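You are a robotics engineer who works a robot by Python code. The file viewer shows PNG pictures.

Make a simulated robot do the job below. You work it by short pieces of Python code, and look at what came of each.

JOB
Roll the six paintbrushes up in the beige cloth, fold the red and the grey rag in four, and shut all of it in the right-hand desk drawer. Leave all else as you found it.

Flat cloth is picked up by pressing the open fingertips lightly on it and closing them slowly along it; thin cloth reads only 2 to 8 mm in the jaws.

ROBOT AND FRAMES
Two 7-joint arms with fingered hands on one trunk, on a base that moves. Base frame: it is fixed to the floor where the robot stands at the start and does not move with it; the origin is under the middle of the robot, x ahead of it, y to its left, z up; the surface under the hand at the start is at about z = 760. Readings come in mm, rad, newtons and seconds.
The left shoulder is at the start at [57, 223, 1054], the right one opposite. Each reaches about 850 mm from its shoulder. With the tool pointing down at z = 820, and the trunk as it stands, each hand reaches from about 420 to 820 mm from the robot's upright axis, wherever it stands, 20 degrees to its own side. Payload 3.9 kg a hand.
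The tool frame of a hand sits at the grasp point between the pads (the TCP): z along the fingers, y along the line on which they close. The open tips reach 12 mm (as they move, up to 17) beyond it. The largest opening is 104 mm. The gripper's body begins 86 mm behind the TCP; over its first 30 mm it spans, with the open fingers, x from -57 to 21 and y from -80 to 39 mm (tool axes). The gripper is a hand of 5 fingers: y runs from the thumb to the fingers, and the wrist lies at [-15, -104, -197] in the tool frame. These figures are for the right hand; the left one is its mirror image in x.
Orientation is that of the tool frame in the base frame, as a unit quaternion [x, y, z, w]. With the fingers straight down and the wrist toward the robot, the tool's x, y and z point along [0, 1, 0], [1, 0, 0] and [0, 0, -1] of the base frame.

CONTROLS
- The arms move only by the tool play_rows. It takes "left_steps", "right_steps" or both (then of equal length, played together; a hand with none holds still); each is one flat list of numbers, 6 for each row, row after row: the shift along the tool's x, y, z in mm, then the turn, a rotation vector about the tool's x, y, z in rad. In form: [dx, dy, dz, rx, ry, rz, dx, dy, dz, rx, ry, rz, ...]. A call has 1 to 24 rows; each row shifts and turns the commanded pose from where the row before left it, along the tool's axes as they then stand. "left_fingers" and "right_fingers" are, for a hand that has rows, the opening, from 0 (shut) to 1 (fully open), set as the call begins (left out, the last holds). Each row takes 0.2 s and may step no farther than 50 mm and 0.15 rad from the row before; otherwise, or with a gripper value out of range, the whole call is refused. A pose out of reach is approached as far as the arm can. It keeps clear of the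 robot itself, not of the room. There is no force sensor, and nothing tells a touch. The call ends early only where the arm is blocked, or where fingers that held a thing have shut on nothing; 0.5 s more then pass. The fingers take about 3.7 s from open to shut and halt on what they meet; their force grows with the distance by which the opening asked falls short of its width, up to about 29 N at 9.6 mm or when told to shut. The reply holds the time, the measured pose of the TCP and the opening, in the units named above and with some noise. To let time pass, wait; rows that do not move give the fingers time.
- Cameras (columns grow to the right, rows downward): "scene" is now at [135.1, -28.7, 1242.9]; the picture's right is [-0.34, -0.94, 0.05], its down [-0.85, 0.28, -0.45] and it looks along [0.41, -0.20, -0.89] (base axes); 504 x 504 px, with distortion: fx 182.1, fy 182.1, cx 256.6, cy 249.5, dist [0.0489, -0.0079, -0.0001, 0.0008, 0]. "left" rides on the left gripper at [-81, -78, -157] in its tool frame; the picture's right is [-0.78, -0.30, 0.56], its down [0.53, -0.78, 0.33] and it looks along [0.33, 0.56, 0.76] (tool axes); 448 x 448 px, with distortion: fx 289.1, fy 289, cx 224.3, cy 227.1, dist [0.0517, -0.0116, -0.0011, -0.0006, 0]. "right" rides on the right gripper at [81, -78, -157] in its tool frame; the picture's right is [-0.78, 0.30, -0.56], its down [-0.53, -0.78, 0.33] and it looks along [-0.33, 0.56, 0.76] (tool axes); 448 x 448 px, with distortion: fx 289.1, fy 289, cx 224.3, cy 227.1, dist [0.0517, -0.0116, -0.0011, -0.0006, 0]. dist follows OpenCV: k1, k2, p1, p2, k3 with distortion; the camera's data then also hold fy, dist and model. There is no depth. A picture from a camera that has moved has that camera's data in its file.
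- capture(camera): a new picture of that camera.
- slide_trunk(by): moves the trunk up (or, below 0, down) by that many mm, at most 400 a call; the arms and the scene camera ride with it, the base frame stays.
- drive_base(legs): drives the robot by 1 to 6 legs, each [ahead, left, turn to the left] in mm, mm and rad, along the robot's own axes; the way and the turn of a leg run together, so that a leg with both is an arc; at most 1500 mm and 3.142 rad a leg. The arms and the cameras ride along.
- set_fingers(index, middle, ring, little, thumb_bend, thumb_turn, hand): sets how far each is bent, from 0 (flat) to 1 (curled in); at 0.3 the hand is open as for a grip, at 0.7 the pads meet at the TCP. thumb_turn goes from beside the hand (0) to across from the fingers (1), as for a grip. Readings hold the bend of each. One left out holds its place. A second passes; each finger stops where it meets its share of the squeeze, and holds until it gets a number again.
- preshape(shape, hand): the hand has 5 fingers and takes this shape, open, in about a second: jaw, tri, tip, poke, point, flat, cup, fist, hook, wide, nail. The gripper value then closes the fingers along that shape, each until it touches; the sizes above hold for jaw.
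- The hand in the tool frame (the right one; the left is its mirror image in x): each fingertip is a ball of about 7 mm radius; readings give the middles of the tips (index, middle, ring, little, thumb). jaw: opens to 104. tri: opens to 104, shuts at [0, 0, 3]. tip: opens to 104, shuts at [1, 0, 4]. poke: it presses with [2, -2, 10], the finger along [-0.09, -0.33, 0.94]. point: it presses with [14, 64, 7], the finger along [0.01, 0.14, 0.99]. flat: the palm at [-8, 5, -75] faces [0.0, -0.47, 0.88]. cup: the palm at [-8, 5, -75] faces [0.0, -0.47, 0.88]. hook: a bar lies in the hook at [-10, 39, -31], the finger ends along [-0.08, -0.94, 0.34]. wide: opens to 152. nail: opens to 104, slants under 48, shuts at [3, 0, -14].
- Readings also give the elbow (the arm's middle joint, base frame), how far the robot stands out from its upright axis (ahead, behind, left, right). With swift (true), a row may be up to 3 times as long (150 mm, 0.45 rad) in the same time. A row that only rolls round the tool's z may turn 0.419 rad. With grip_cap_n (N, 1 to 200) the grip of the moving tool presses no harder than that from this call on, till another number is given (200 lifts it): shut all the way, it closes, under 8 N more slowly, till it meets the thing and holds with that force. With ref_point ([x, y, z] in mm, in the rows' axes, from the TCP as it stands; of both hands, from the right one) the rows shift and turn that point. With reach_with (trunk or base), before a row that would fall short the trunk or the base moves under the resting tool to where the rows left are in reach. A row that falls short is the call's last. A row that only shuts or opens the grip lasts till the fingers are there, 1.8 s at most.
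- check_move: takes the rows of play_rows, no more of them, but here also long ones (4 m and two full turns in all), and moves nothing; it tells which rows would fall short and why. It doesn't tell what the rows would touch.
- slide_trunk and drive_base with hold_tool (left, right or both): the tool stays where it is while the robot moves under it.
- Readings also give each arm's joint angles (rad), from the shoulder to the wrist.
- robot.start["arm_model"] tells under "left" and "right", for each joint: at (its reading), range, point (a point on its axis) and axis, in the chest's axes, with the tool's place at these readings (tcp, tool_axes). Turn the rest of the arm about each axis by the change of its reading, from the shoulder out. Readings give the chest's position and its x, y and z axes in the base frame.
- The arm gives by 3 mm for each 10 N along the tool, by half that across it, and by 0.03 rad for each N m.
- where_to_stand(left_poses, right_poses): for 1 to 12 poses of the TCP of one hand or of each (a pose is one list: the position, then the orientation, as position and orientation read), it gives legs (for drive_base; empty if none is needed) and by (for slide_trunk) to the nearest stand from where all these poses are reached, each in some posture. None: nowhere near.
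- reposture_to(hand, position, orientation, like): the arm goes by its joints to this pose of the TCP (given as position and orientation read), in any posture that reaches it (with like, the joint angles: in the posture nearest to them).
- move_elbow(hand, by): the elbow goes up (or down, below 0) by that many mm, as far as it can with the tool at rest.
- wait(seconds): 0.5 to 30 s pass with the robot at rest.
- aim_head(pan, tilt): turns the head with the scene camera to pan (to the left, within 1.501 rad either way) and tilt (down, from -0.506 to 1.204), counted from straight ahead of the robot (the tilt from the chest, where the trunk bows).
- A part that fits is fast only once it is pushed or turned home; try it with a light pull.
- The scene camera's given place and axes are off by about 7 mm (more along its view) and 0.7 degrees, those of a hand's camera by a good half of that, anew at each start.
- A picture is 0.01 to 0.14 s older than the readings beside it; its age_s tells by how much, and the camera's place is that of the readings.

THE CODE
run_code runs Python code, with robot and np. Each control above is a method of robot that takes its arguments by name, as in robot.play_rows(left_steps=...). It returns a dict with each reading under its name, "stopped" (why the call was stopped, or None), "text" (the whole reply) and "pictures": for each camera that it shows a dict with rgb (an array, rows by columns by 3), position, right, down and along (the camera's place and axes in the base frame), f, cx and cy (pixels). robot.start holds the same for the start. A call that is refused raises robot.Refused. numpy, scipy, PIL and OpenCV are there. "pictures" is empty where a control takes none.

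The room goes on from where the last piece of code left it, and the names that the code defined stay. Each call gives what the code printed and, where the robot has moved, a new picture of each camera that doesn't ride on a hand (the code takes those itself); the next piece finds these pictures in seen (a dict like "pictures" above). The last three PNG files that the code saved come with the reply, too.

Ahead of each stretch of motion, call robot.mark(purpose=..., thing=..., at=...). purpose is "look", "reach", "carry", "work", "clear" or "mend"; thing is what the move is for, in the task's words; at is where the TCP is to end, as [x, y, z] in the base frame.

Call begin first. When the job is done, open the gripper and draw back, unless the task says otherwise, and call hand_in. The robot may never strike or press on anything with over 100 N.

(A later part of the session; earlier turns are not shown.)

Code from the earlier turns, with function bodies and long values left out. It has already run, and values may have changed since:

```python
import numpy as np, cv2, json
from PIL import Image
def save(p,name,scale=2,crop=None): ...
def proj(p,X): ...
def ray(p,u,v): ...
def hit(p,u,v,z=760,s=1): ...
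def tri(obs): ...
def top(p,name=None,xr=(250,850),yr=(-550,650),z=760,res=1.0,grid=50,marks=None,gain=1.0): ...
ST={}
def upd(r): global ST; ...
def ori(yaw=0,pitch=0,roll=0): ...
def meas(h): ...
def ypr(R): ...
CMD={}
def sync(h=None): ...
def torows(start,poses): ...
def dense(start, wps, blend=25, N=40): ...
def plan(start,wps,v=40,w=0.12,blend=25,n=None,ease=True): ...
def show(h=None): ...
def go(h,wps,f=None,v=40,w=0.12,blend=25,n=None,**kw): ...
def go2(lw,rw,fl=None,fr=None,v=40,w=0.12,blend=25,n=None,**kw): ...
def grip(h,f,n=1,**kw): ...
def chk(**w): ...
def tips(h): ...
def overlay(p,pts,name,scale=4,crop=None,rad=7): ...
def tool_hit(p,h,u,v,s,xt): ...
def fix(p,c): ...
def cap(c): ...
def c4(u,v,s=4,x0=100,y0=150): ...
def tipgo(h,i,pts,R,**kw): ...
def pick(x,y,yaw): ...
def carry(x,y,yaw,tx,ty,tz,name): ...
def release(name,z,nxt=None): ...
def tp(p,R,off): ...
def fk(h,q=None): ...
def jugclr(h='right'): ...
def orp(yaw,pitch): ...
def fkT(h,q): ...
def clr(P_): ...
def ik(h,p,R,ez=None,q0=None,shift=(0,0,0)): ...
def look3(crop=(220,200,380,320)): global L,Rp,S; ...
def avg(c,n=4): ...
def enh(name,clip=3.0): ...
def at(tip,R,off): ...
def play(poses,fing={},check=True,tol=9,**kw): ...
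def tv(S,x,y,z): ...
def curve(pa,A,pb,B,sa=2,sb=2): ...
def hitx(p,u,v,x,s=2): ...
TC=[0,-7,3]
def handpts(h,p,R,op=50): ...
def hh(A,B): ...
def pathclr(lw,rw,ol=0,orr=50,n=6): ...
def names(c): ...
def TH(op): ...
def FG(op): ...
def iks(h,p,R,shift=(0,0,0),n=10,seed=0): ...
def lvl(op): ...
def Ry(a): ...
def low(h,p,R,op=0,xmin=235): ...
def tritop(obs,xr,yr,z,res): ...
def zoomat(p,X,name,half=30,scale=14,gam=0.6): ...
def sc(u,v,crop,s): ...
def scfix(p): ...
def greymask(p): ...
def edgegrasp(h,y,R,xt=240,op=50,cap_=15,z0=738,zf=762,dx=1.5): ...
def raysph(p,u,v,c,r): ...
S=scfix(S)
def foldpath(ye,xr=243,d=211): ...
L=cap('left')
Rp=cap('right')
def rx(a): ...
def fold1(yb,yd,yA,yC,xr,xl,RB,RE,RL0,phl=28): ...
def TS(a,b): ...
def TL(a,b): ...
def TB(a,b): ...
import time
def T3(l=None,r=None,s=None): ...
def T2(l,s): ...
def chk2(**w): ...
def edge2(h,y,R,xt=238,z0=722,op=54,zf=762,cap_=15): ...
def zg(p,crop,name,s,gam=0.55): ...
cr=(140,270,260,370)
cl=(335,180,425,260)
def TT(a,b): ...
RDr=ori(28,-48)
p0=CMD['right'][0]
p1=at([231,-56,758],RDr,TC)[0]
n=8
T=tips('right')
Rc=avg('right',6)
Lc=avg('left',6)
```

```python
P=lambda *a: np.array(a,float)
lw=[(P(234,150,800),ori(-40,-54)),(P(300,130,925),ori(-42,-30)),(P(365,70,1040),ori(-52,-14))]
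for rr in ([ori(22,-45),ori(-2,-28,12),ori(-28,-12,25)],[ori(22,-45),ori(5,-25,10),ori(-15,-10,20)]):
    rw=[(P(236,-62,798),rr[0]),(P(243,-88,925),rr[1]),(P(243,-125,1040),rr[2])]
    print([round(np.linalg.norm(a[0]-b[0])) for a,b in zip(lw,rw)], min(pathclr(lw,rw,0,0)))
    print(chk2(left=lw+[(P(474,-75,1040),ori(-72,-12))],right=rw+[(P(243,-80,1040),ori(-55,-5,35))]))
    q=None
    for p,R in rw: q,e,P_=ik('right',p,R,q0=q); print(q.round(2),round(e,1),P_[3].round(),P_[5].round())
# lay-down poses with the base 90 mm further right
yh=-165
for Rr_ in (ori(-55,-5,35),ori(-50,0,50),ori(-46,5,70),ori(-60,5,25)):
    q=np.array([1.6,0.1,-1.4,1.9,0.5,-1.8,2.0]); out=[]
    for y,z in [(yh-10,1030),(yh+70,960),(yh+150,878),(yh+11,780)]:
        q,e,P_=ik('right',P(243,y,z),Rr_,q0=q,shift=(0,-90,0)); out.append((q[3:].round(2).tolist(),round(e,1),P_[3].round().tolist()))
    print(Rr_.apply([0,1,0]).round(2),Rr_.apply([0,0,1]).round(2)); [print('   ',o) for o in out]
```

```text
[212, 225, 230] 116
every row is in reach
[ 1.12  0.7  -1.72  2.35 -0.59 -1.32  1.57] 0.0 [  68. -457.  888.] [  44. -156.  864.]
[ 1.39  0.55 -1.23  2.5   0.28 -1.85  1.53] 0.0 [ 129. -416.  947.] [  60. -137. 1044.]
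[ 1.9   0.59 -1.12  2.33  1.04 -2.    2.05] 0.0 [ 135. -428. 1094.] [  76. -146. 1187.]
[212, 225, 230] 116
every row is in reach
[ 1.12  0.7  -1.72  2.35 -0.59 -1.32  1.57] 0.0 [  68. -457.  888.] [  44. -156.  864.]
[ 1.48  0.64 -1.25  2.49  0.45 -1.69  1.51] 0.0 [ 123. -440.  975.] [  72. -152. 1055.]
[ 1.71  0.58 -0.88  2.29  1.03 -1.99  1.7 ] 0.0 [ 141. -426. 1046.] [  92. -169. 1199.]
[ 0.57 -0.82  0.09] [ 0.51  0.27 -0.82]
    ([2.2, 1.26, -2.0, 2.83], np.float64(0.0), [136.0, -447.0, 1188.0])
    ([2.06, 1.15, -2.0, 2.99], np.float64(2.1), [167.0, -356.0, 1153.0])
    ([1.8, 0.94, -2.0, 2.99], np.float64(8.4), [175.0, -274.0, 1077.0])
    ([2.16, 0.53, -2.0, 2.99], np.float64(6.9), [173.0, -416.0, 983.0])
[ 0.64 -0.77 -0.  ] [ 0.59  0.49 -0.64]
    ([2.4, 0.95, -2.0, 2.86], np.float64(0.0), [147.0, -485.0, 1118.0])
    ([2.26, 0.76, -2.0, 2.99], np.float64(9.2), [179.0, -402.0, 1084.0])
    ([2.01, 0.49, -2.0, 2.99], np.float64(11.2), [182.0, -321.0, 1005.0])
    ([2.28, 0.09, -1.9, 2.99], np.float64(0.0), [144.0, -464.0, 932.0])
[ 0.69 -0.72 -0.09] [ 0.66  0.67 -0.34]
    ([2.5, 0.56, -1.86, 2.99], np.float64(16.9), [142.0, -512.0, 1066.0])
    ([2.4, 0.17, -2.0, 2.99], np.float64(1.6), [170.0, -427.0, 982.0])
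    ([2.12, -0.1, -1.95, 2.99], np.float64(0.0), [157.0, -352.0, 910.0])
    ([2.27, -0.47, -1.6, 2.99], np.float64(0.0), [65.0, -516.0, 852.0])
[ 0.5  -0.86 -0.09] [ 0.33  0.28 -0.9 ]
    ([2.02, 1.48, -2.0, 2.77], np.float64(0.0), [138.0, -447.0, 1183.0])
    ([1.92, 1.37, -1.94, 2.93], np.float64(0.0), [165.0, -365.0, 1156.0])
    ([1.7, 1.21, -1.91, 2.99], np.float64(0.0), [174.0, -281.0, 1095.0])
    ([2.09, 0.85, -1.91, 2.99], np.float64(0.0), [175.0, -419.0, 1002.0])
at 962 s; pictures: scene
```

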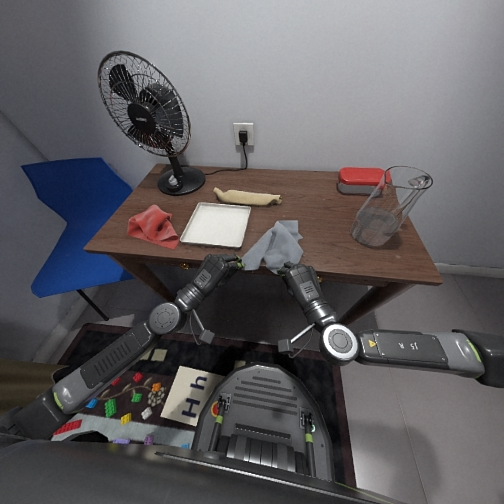

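```python
rr=[ori(22,-45),ori(2,-28,12),ori(-20,-14,25)]
rw=[(P(236,-62,798),rr[0]),(P(243,-88,925),rr[1]),(P(243,-125,1040),rr[2])]
robot.mark(purpose='work',thing='hang the grey rag flat by two corners',at=[243,-125,1040])
go2(lw,rw,v=[14,20,20],blend=20)
show()
for h in ('left','right'):
    T=tips(h); print(h,np.linalg.norm(T[:2]-T[4],axis=1))
time.sleep(1.5)
look3((170,130,390,330))
```

```text
left [ 365.    70.2 1039. ] [-52.  -13.7  -0.2] err [ 0.   0.2 -1. ] open 0.0 elbow [131.0, 349.0, 989.0] q [ 1.5   0.56 -0.63  1.64  1.36 -1.48 -0.02]
right [ 242.9 -124.2 1038.8] [-19.9 -14.2  24.9] err [-0.1  0.8 -1.2] open 0.0 elbow [121.0, -449.0, 1078.0] q [ 1.84  0.66 -1.1   2.38  0.98 -1.87  1.91]
left [12.88254633 10.10643359]
right [11.97455636 12.45873188]
at 969 s; pictures: scene, a.png, b.png, c.png
```

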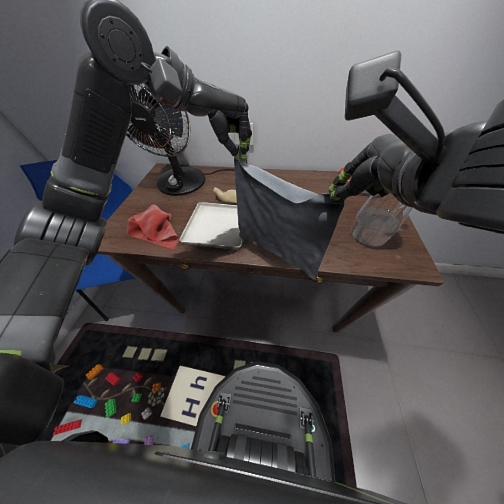

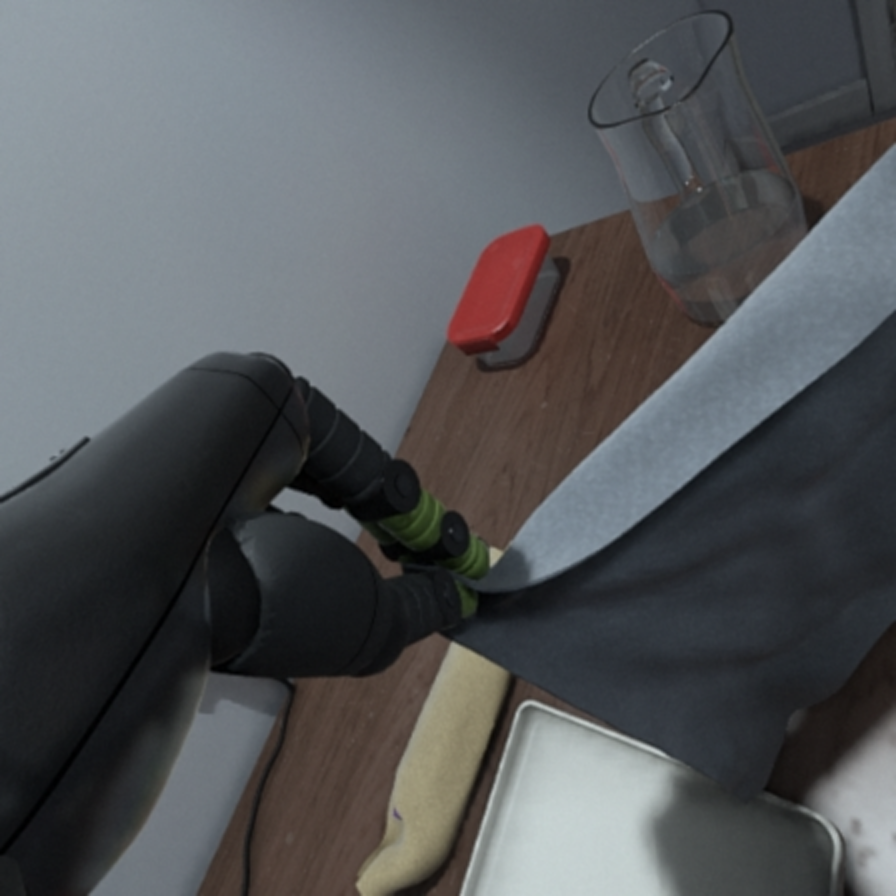

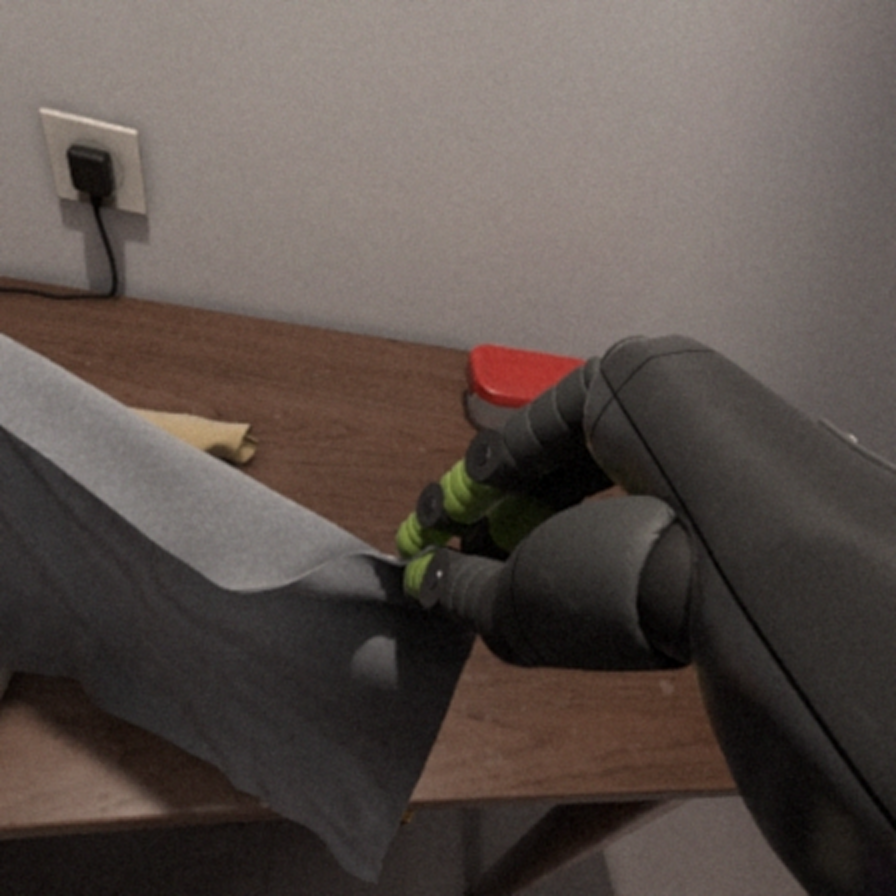

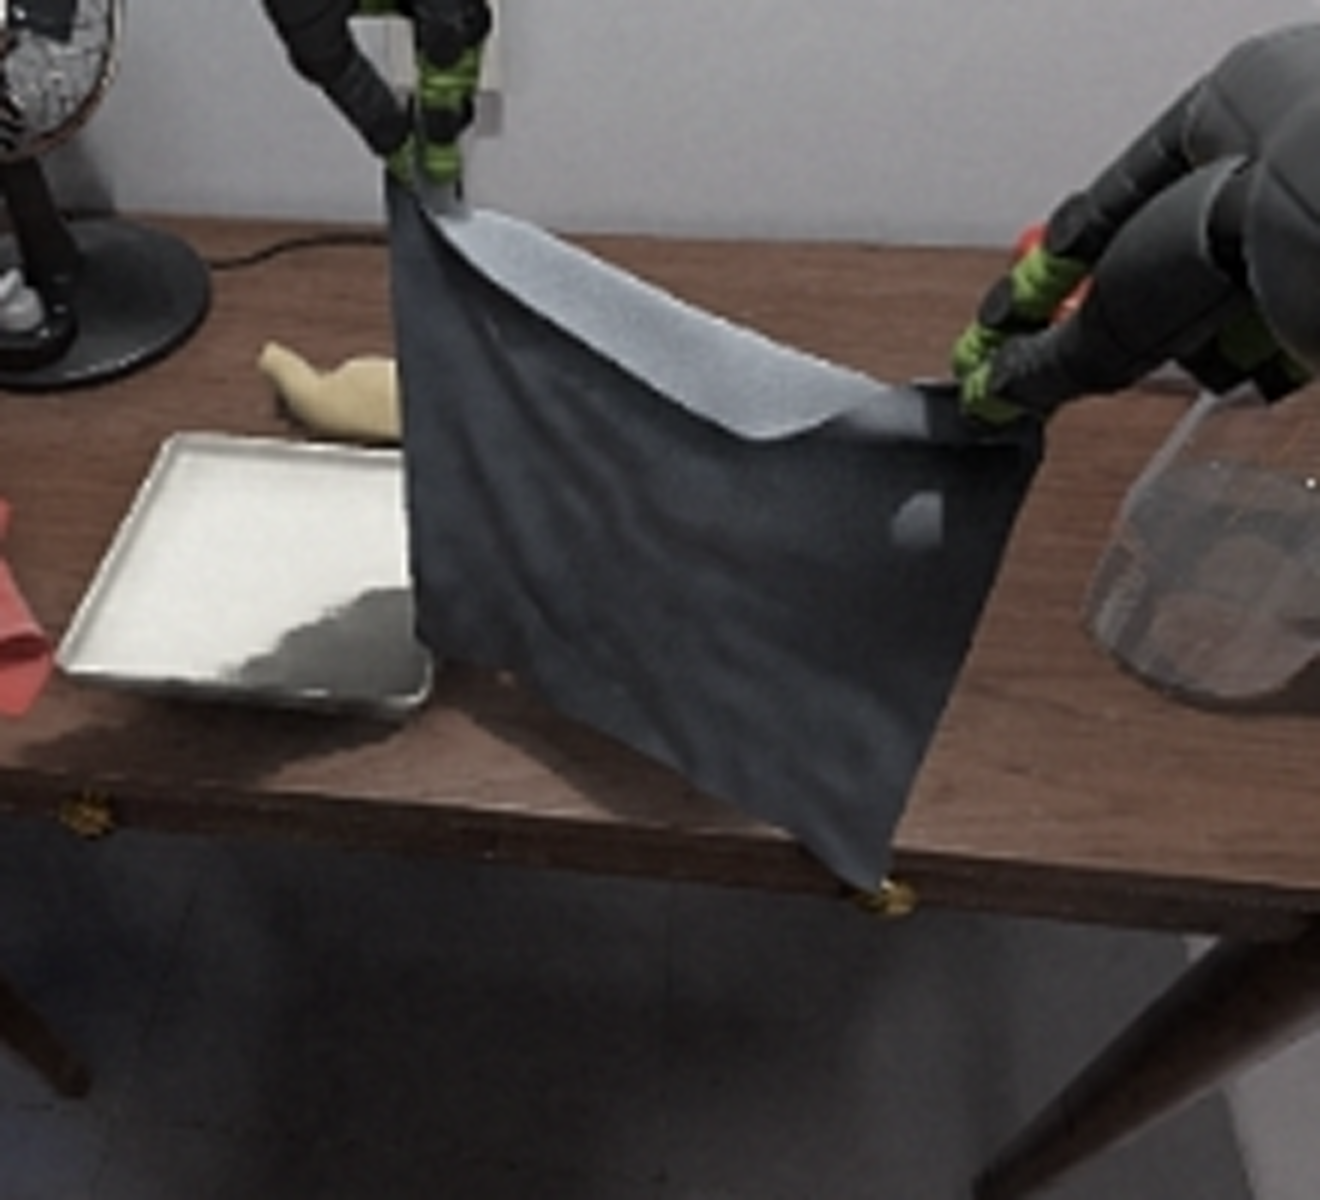

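```python
cs=(170,130,390,330); SF=scfix(S)
V,e=tri([(SF,*sc(755,438,cs,6),1),(Rp,235,592,2)]); print('vertex',V.round(1),e)
V2,e=tri([(SF,*sc(850,402,cs,6),1),(Rp,330,555,2)]); print('v2',V2.round(1),e)
pl=tips('left')[[0,1,4]].mean(0); pr=tips('right')[[0,1,4]].mean(0); print(pl,pr,np.linalg.norm(pl-pr))
print('hem length',np.linalg.norm(pl-V)+np.linalg.norm(V-V2)+np.linalg.norm(V2-pr))
for nm,a,b,c in [('BL',(418,640),(750,800),None),('BR',(880,890),None,(378,882))]:
    o=[(SF,*sc(*a,cs,6),1)]+([(L,*b,2)] if b else [])+([(Rp,*c,2)] if c else []); X,e=tri(o); print(nm,X.round(1),np.round(e,1))
zg(Rp,(160,230,260,330),'a.png',10); zg(L,(190,240,290,340),'b.png',10)
```

```text
vertex [ 251.9  -57.6 1006.3] [0.3802899224114155, 0.38028992241136256]
v2 [ 266.2  -87.6 1011.8] [0.9994750989606749, 0.9994750989606613]
[ 364.23333333   70.76666667 1034.5       ] [ 243.5        -122.3        1036.76666667] 227.7200327888026
hem length 254.95136833635087
BL [342.8  93.3 775.6] [2.1 2.1]
BR [ 204.1 -142.4  802.4] [0.8 0.8]
at 969 s; pictures: a.png, b.png
```

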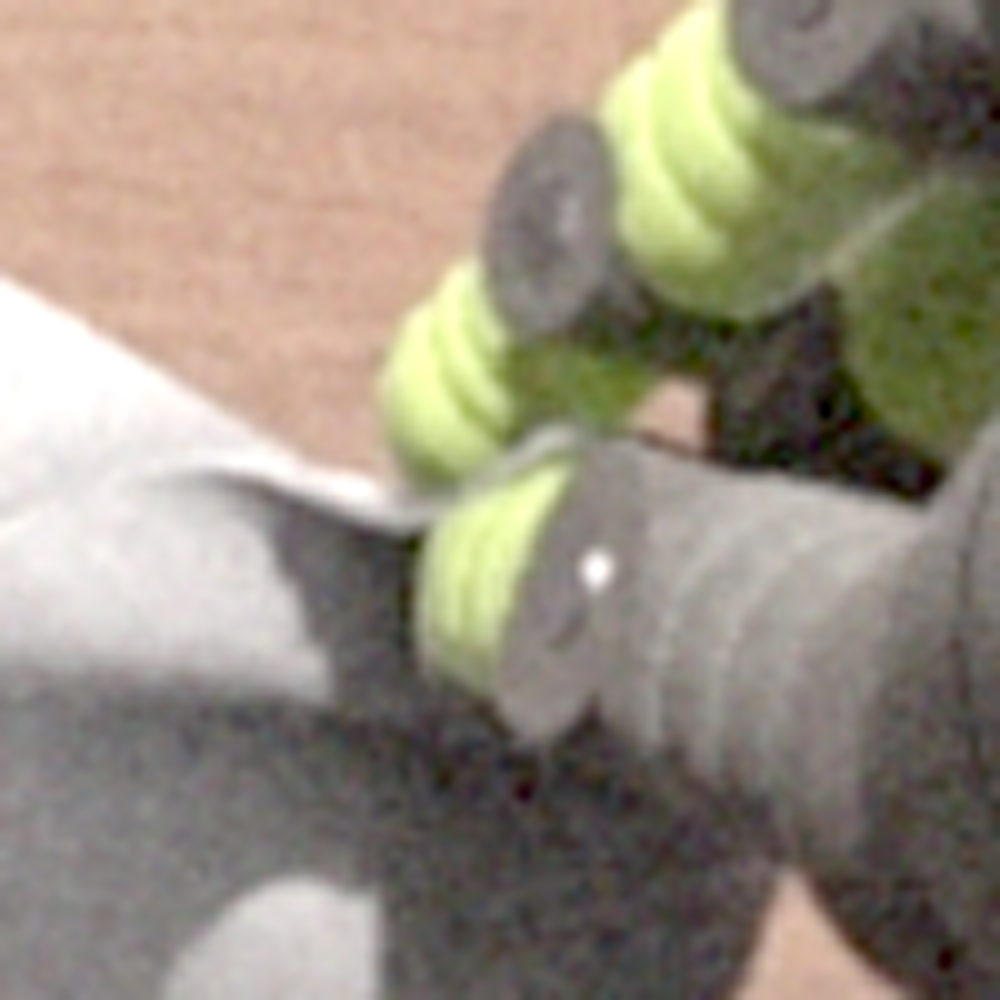

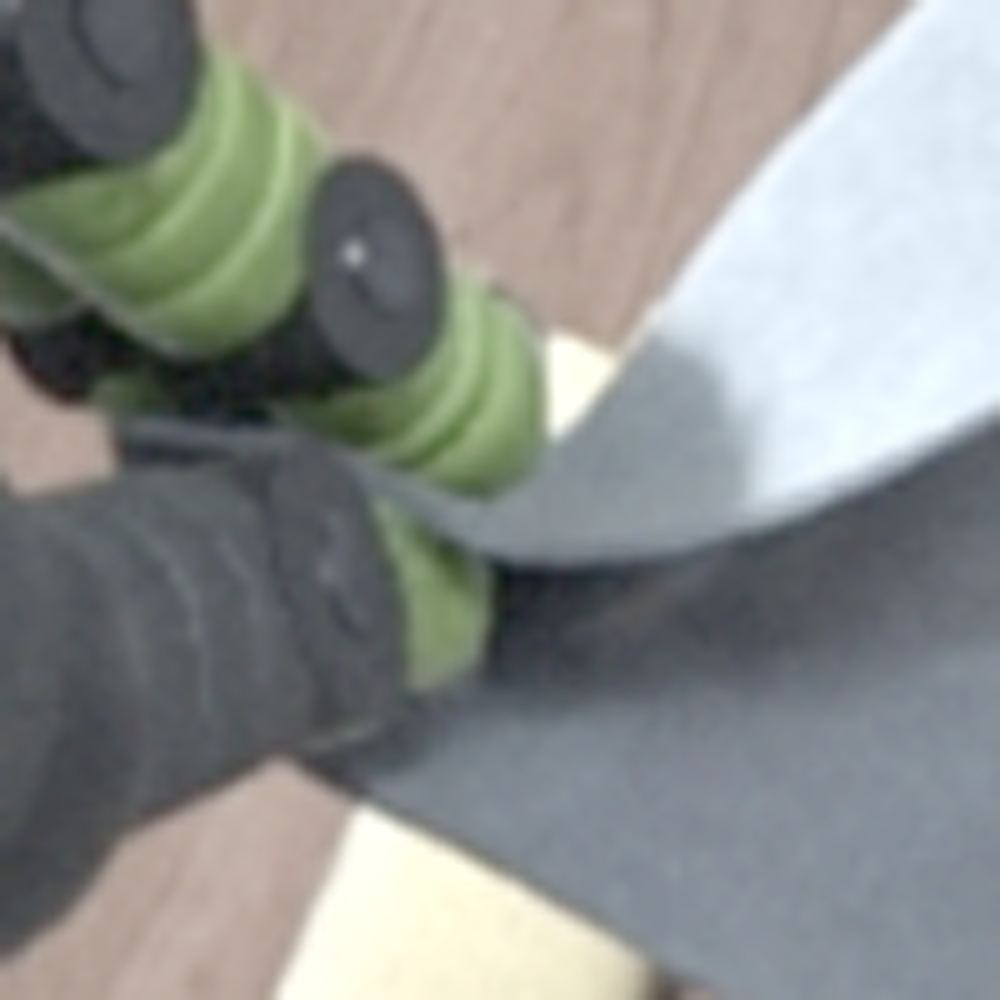

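```python
def laypath(yh,xr=241,xl=481):
    K=[(-12,1046,(-46,-6,45),-14),(8,1018,(-46,-7,47),-15),(45,992,(-44,-10,48),-17),(95,940,(-41,-14,50),-19),(150,880,(-38,-18,52),-20)]
    lw=[(P(xl,yh+dy,z),ori(-72,pt)) for dy,z,o_,pt in K]; rw=[(P(xr,yh+dy,z),ori(*o_)) for dy,z,o_,pt in K]
    return lw,rw
def backpath(yl,yr,xr=241,xl=481):
    K=[(105,860,(-44,-8,60),-8),(58,826,(-46,0,66),2),(26,797,(-46,4,69),7),(0,779,(-46,8,73),10)]
    lw=[(P(xl,yl+dy,z),ori(-74,pt,6)) for dy,z,o_,pt in K]; rw=[(P(xr,yr+dy,z+2),ori(*o_)) for dy,z,o_,pt in K]
    return lw,rw
tl=[(P(440,10,1056),ori(-63,-13)),(P(481,-87,1056),ori(-72,-13))]
tr=[(P(238,-112,1056),ori(-33,-10,35)),(P(241,-87,1056),ori(-46,-6,45))]
l1,r1=laypath(-75); l2,r2=backpath(-64,-64)
print([round(np.linalg.norm(a[0]-b[0])) for a,b in zip(tl,tr)], min(pathclr(tl+l1+l2,tr+r1+r2,0,0)))
print(robot.check_move(**{h+'_steps':torows(CMD[h],ws) for h,ws in dict(left=tl+l1+l2,right=tr+r1+r2).items()})['text'])
print(ST['robot x, y, heading'])
```

```text
[236, 240] 150
left hand would fall short: row 2 (row 2: the arm is stretched; short by 6.0 mm and 0.017 rad; the last pose is in reach with the trunk moved by -100.0 mm; with reach_with the robot looks for a place from which the rows are in reach)
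left fingertips at the last pose, as now bent (base frame): [[473.0, -66.0, 775.0], [489.0, -63.0, 773.0], [501.0, -66.0, 846.0], [512.0, -63.0, 853.0], [480.0, -55.0, 776.0]]
right fingertips at the last pose, as now bent (base frame): [[249.0, -63.0, 788.0], [237.0, -61.0, 770.0], [187.0, -109.0, 776.0], [179.0, -112.0, 766.0], [241.0, -58.0, 783.0]]
[-204.8, -39.2, 0.002]
at 972 s; pictures: scene
```

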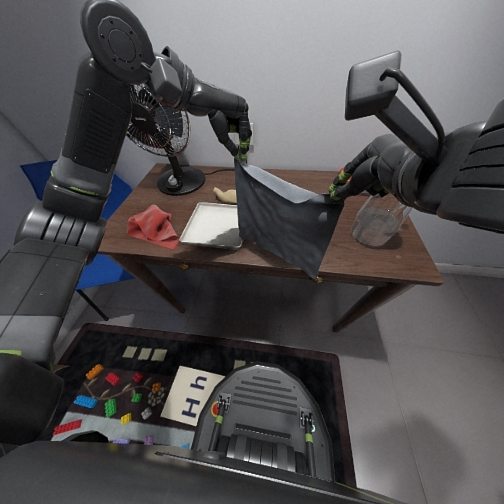

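```python
tl=[(P(385,58,1052),ori(-56,-15)),(P(445,8,1056),ori(-65,-16)),(P(481,-66,1054),ori(-72,-17))]
tr=[(P(240,-126,1052),ori(-24,-13,28)),(P(238,-108,1056),ori(-35,-10,37)),(P(241,-66,1054),ori(-46,-6,45))]
l1,r1=laypath(-55); l2,r2=backpath(-44,-44)
t=chk2(left=tl+l1[1:]+l2,right=tr+r1[1:]+r2); print(t,[round(np.linalg.norm(a[0]-b[0])) for a,b in zip(tl,tr)])
if 'short' not in t:
    robot.mark(purpose='carry',thing='grey rag, hanging flat',at=[241,-176,1054])
    go2(tl,tr,v=20,blend=25)
    r=upd(robot.drive_base(legs=[[0,-110,0]])); sync(); show(); print(ST['robot x, y, heading'],jugclr())
    time.sleep(2)
    look3((190,130,370,330))
```

```text
every row is in reach [234, 237, 240]
left [ 482.9 -176.  1053.8] [-72.  -16.8   0. ] err [0. 0. 0.] open 0.0 elbow [175.0, 56.0, 1095.0] q [ 1.84 -0.02 -0.67  0.44  1.48 -1.38 -0.84]
right [ 241.2 -175.  1052.8] [-45.8  -5.9  45.1] err [0. 0. 0.] open 0.0 elbow [135.0, -484.0, 1166.0] q [ 2.13  0.42 -1.43  2.32  1.03 -1.93  2.77]
[-202.9, -146.8, -0.002] (132, array([ 245., -173., 1046.]))
at 979 s; pictures: scene, a.png, b.png, c.png
```

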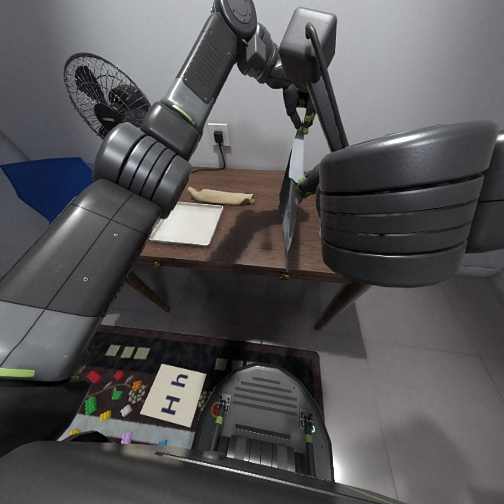

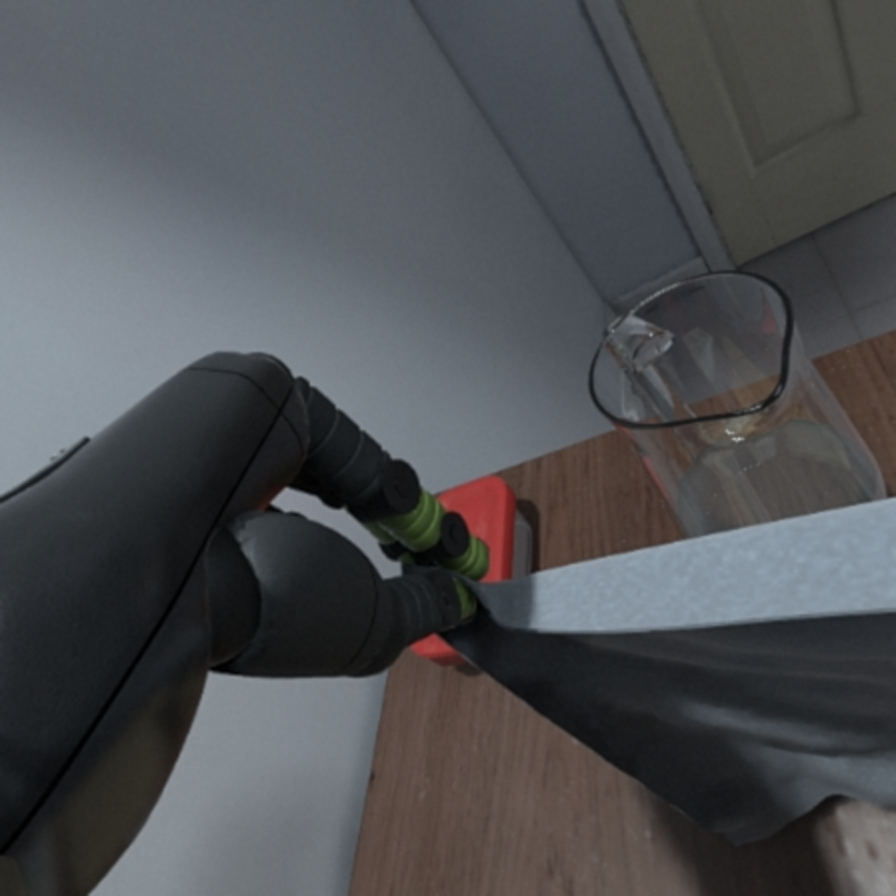

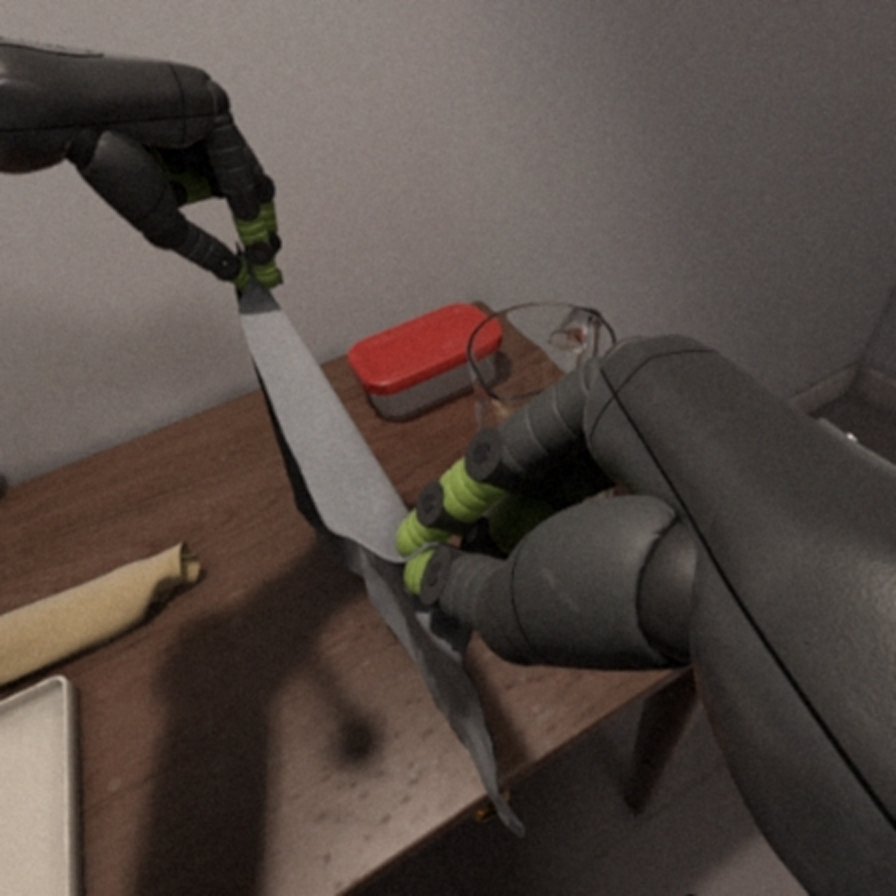

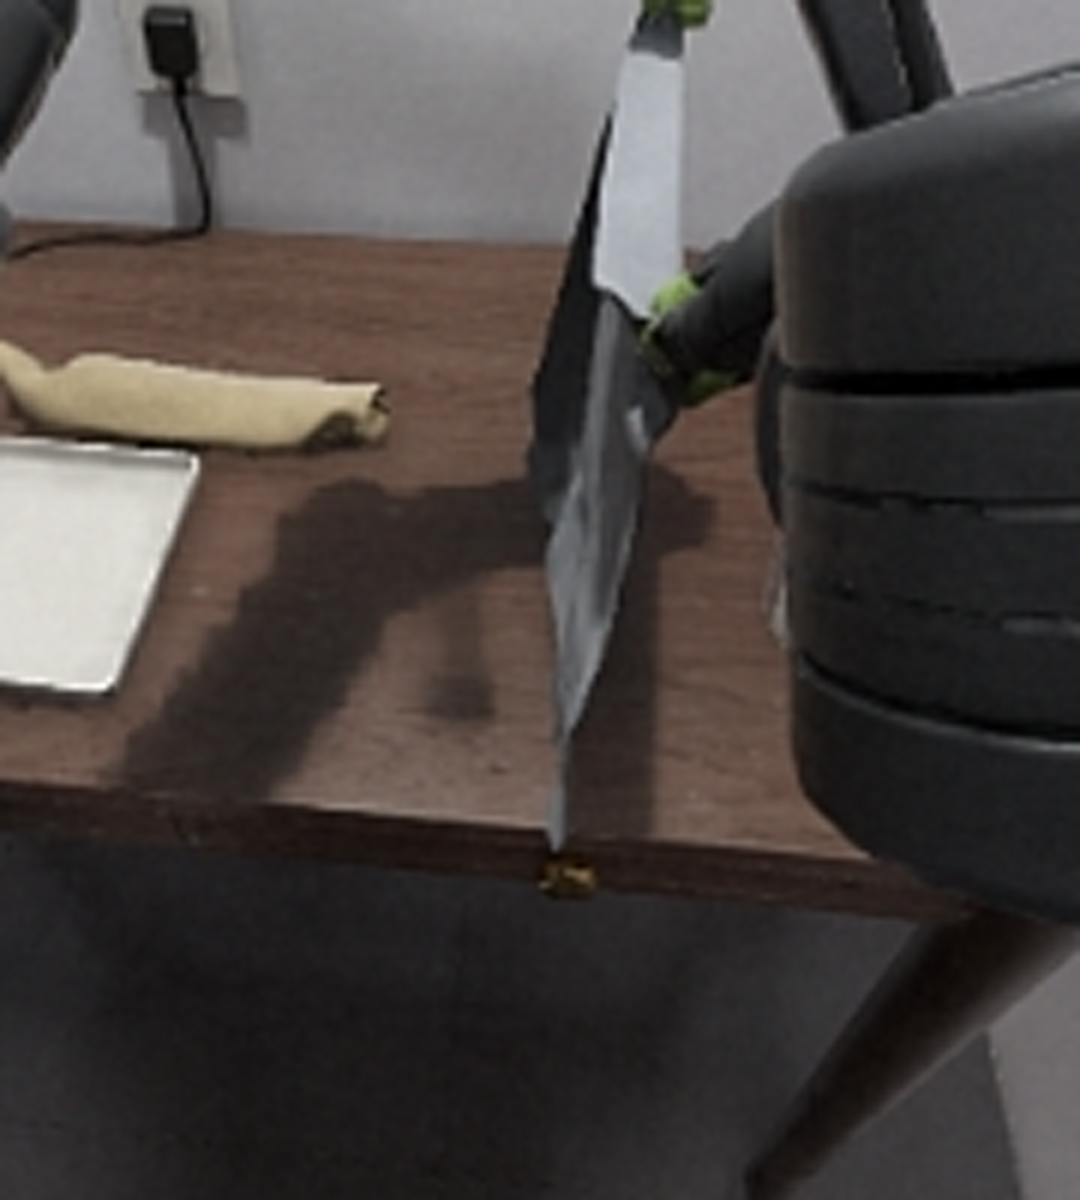

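```python
cs=(190,130,370,330); SF=scfix(S)
print('near',*[np.round(v,1) for v in tri([(SF,*sc(556,850,cs,6),1),(Rp,520,832,2)])])
print('far',*[np.round(v,1) for v in tri([(SF,*sc(529,468,cs,6),1),(L,740,842,2)])])
CMD['left']=(P(482,-176,1054),ori(-72,-17)); CMD['right']=(P(241,-175,1053),ori(-46,-6,45))
l1,r1=laypath(-165,xr=243,xl=484); l2,r2=backpath(-152,-152,xr=243,xl=484)
print(chk2(left=l1[1:]+l2,right=r1[1:]+r2))
```

```text
near [ 215.9 -168.9  801.1] [6.6 6.6]
far [ 479.1 -135.1  800.8] [4.2 4.2]
every row is in reach
at 980 s; pictures: scene
```

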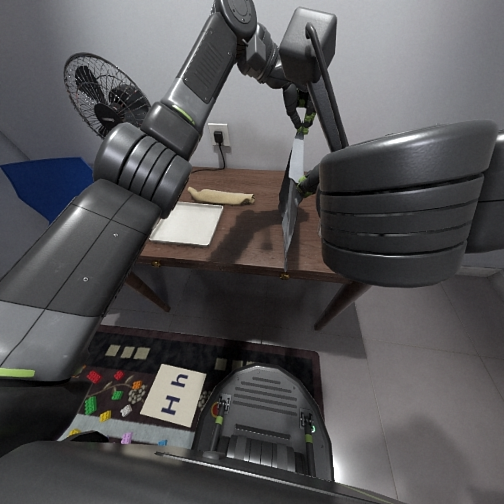

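```python
K=[(-194,1030,(-46,-6,46),-23),(-184,1012,(-46,-7,47),-23),(-142,1002,(-45,-9,48),-21),(-105,984,(-44,-11,48),-20),(-60,938,(-41,-14,50),-20),(-12,884,(-38,-18,52),-20)]
l1=[(P(484,y,z),ori(-72,pt)) for y,z,o_,pt in K]; r1=[(P(243,y,z),ori(*o_)) for y,z,o_,pt in K]
t=chk2(left=l1+l2,right=r1+r2); print(t)
if 'short' not in t:
    robot.mark(purpose='work',thing='lay the lower half of the grey rag on the desk',at=[243,-12,884])
    go2(l1,r1,v=[12,8,12,12,14,14],blend=10)
    show()
    for h in ('left','right'):
        T=tips(h); print(h,np.linalg.norm(T[:2]-T[4],axis=1))
    look3((200,170,330,300))
```

```text
every row is in reach
left [483.1 -10.4 884.1] [-71.8 -19.7  -0.1] err [-0.9  1.6  0.1] open 0.0 elbow [151.0, 175.0, 957.0] q [ 1.4   0.34 -0.56  0.79  1.54 -1.39 -1.07]
right [241.8 -10.6 884.1] [-37.6 -17.8  51.7] err [-1.2  1.4  0.1] open 0.0 elbow [174.0, -322.0, 1012.0] q [ 1.65 -0.09 -1.83  2.01  0.22 -1.99  2.81]
left [12.04865138 10.07472084]
right [10.8295891  13.45288073]
at 986 s; pictures: scene, a.png, b.png, c.png
```

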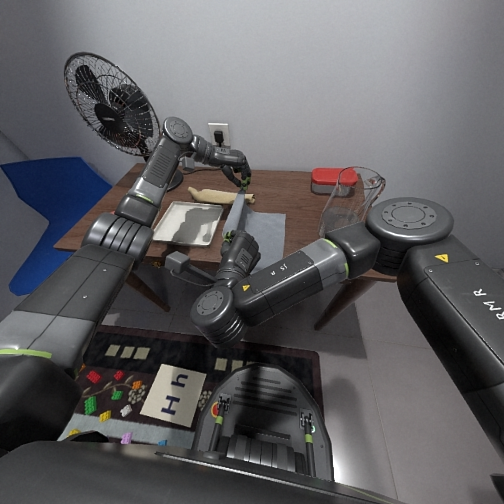

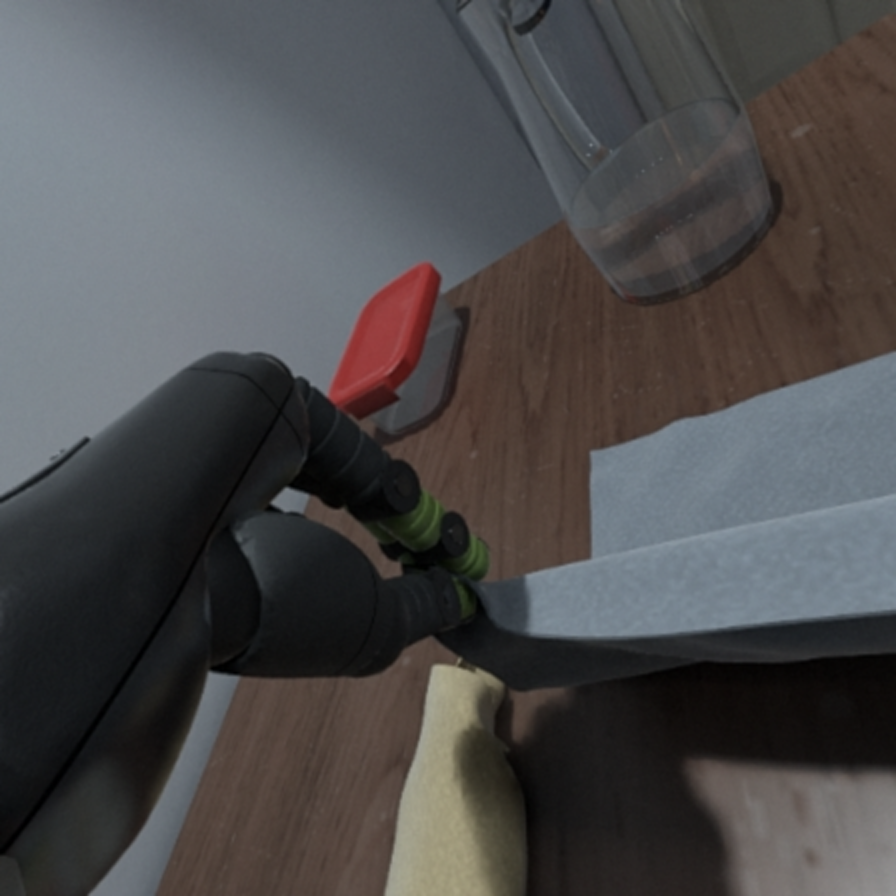

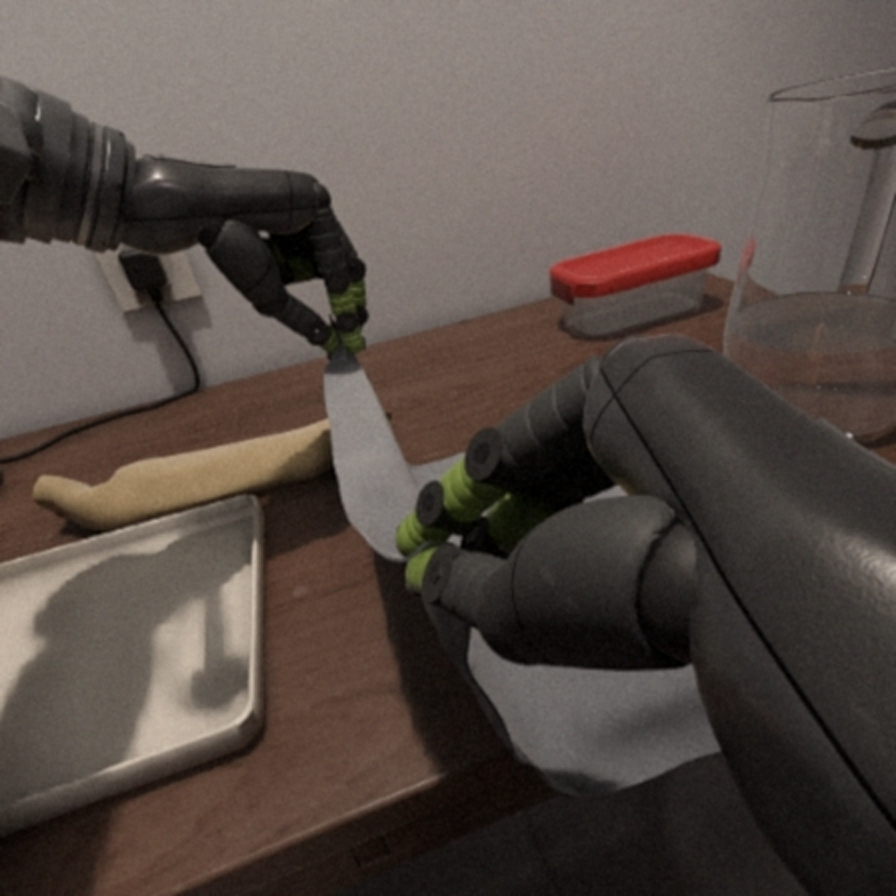

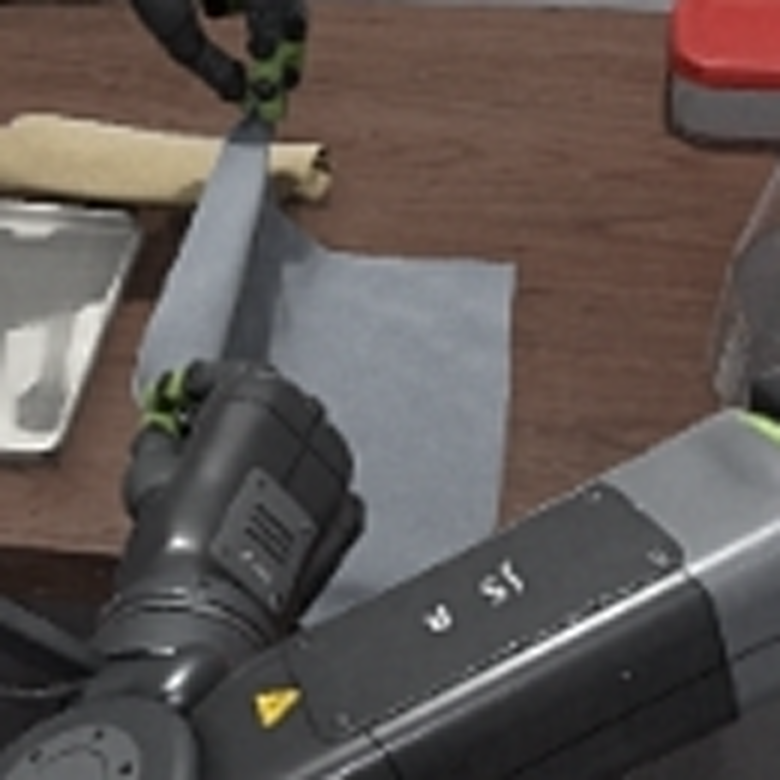

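```python
print([hit(L,u,v,762,2).round(1).tolist() for u,v in [(590,451),(680,420),(780,388),(893,352),(592,555)]])
cs=(200,170,330,300); SF=scfix(S)
print([hit(SF,*sc(u,v,cs,6),762).round(1).tolist() for u,v in [(515,265),(508,400),(497,530),(325,250)]])
print('near hem',[hit(Rp,u,v,z,2).round(1).tolist() for u,v,z in [(600,793,752),(715,755,752),(600,793,745),(715,755,745)]])
```

```text
[[496.5, -162.3, 762.0], [441.0, -161.9, 762.0], [390.9, -160.0, 762.0], [345.2, -158.2, 762.0], [495.2, -87.8, 762.0]]
[[490.8, -161.2, 762.0], [377.2, -162.6, 762.0], [286.2, -161.4, 762.0], [490.3, -38.4, 762.0]]
near hem [[225.2, -52.6, 752.0], [222.6, -105.9, 752.0], [228.5, -54.2, 745.0], [225.9, -108.8, 745.0]]
at 986 s; pictures: none, as the robot has not moved
```

```python
l2,r2=backpath(-142,-147,xr=241,xl=485)
t=chk2(left=l2,right=r2); print(t)
if 'short' not in t:
    robot.mark(purpose='work',thing='first fold of the grey rag',at=[241,-147,781])
    go2(l2,r2,v=[14,14,11,8],blend=15)
    show(); print(jugclr())
    look3((225,170,345,300))
```

```text
every row is in reach
left [ 484.2 -141.8  779. ] [-73.9   9.9   5.9] err [-0.8  0.2  0. ] open 0.0 elbow [171.0, 22.0, 995.0] q [ 1.54 -0.12 -0.9   0.34  1.19 -1.24 -1.  ]
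right [ 240.  -145.2  781.6] [-45.7   7.9  73. ] err [-1.   1.8  0.6] open 0.0 elbow [16.0, -511.0, 800.0] q [ 0.75  0.5  -1.45  2.2  -0.59 -1.48  2.87]
(142, array([ 243., -144.,  774.]))
at 990 s; pictures: scene, a.png, b.png, c.png
```

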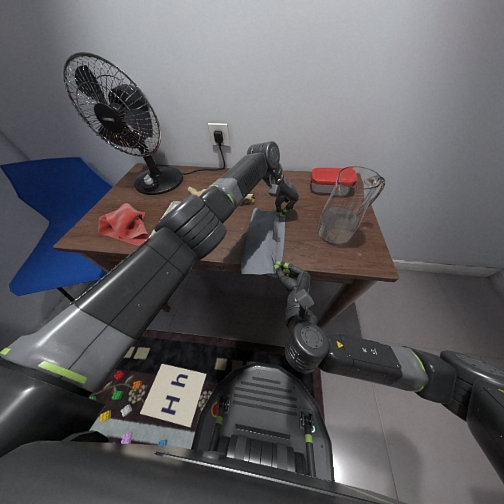

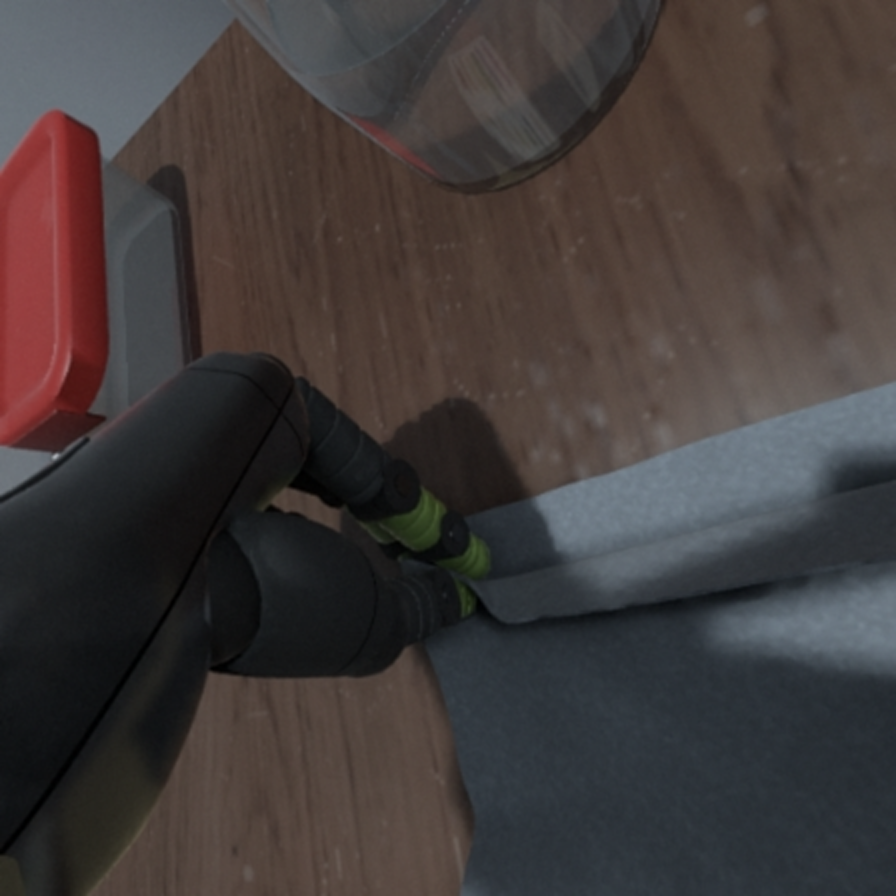

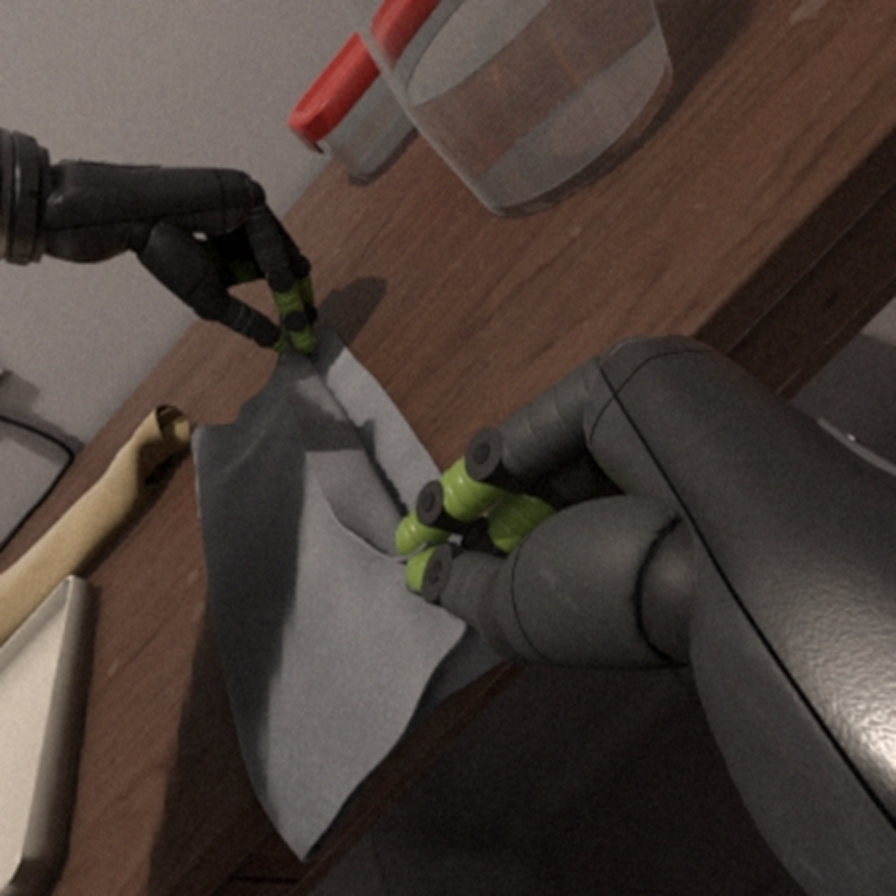

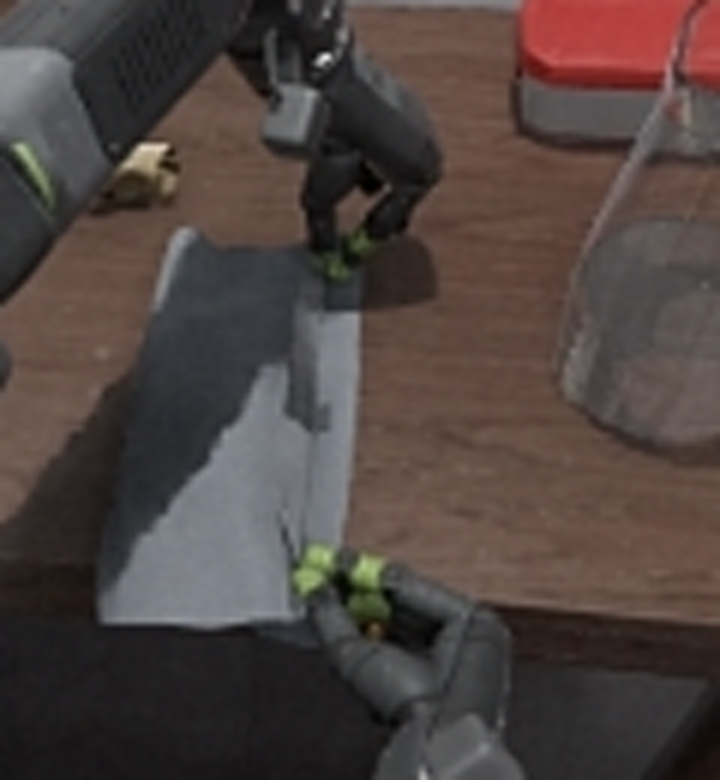

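```python
RLe=CMD['left'][1]; RRe=CMD['right'][1]
lw=[(P(484,-163,783),ori(-74,3,6)),(P(482,-172,810),ori(-74,-5,4)),(P(430,-110,870),ori(-62,-12))]
rw=[(P(237,-168,783),RRe),(P(215,-185,790),RRe),(P(185,-175,800),ori(-35,-15,50))]
t=chk2(left=lw,right=rw); print(t)
if 'short' not in t:
    robot.mark(purpose='clear',thing='grey rag, folded once',at=[185,-175,800])
    play({'left':[(P(485,-142,780),RLe)]*3,'right':[(P(240,-147,782),RRe)]*3},{'left':0.25,'right':0.2})
    go2(lw,rw,v=[10,14,28],blend=10)
    show()
    Sa=avg('scene',6); La=avg('left',3); Ra=avg('right',3)
    top(scfix(Sa),'a.png',xr=(200,530),yr=(-210,30),z=765,res=0.35,grid=20)
    save(La,'b.png',2); save(Ra,'c.png',2)
```

```text
every row is in reach
left [ 429.3 -108.2  870.5] [-62.  -11.9  -0. ] err [-0.7  1.8  0.5] open 27.8 elbow [139.0, 187.0, 935.0] q [ 1.33  0.39 -0.86  1.31  1.36 -1.16 -0.42]
right [ 183.8 -173.4  800.6] [-34.9 -14.9  50.1] err [-1.2  1.6  0.6] open 21.0 elbow [-9.0, -520.0, 790.0] q [ 0.66  0.53 -1.4   2.44 -0.62 -1.66  2.13]
at 996 s; pictures: scene, a.png, b.png, c.png
```

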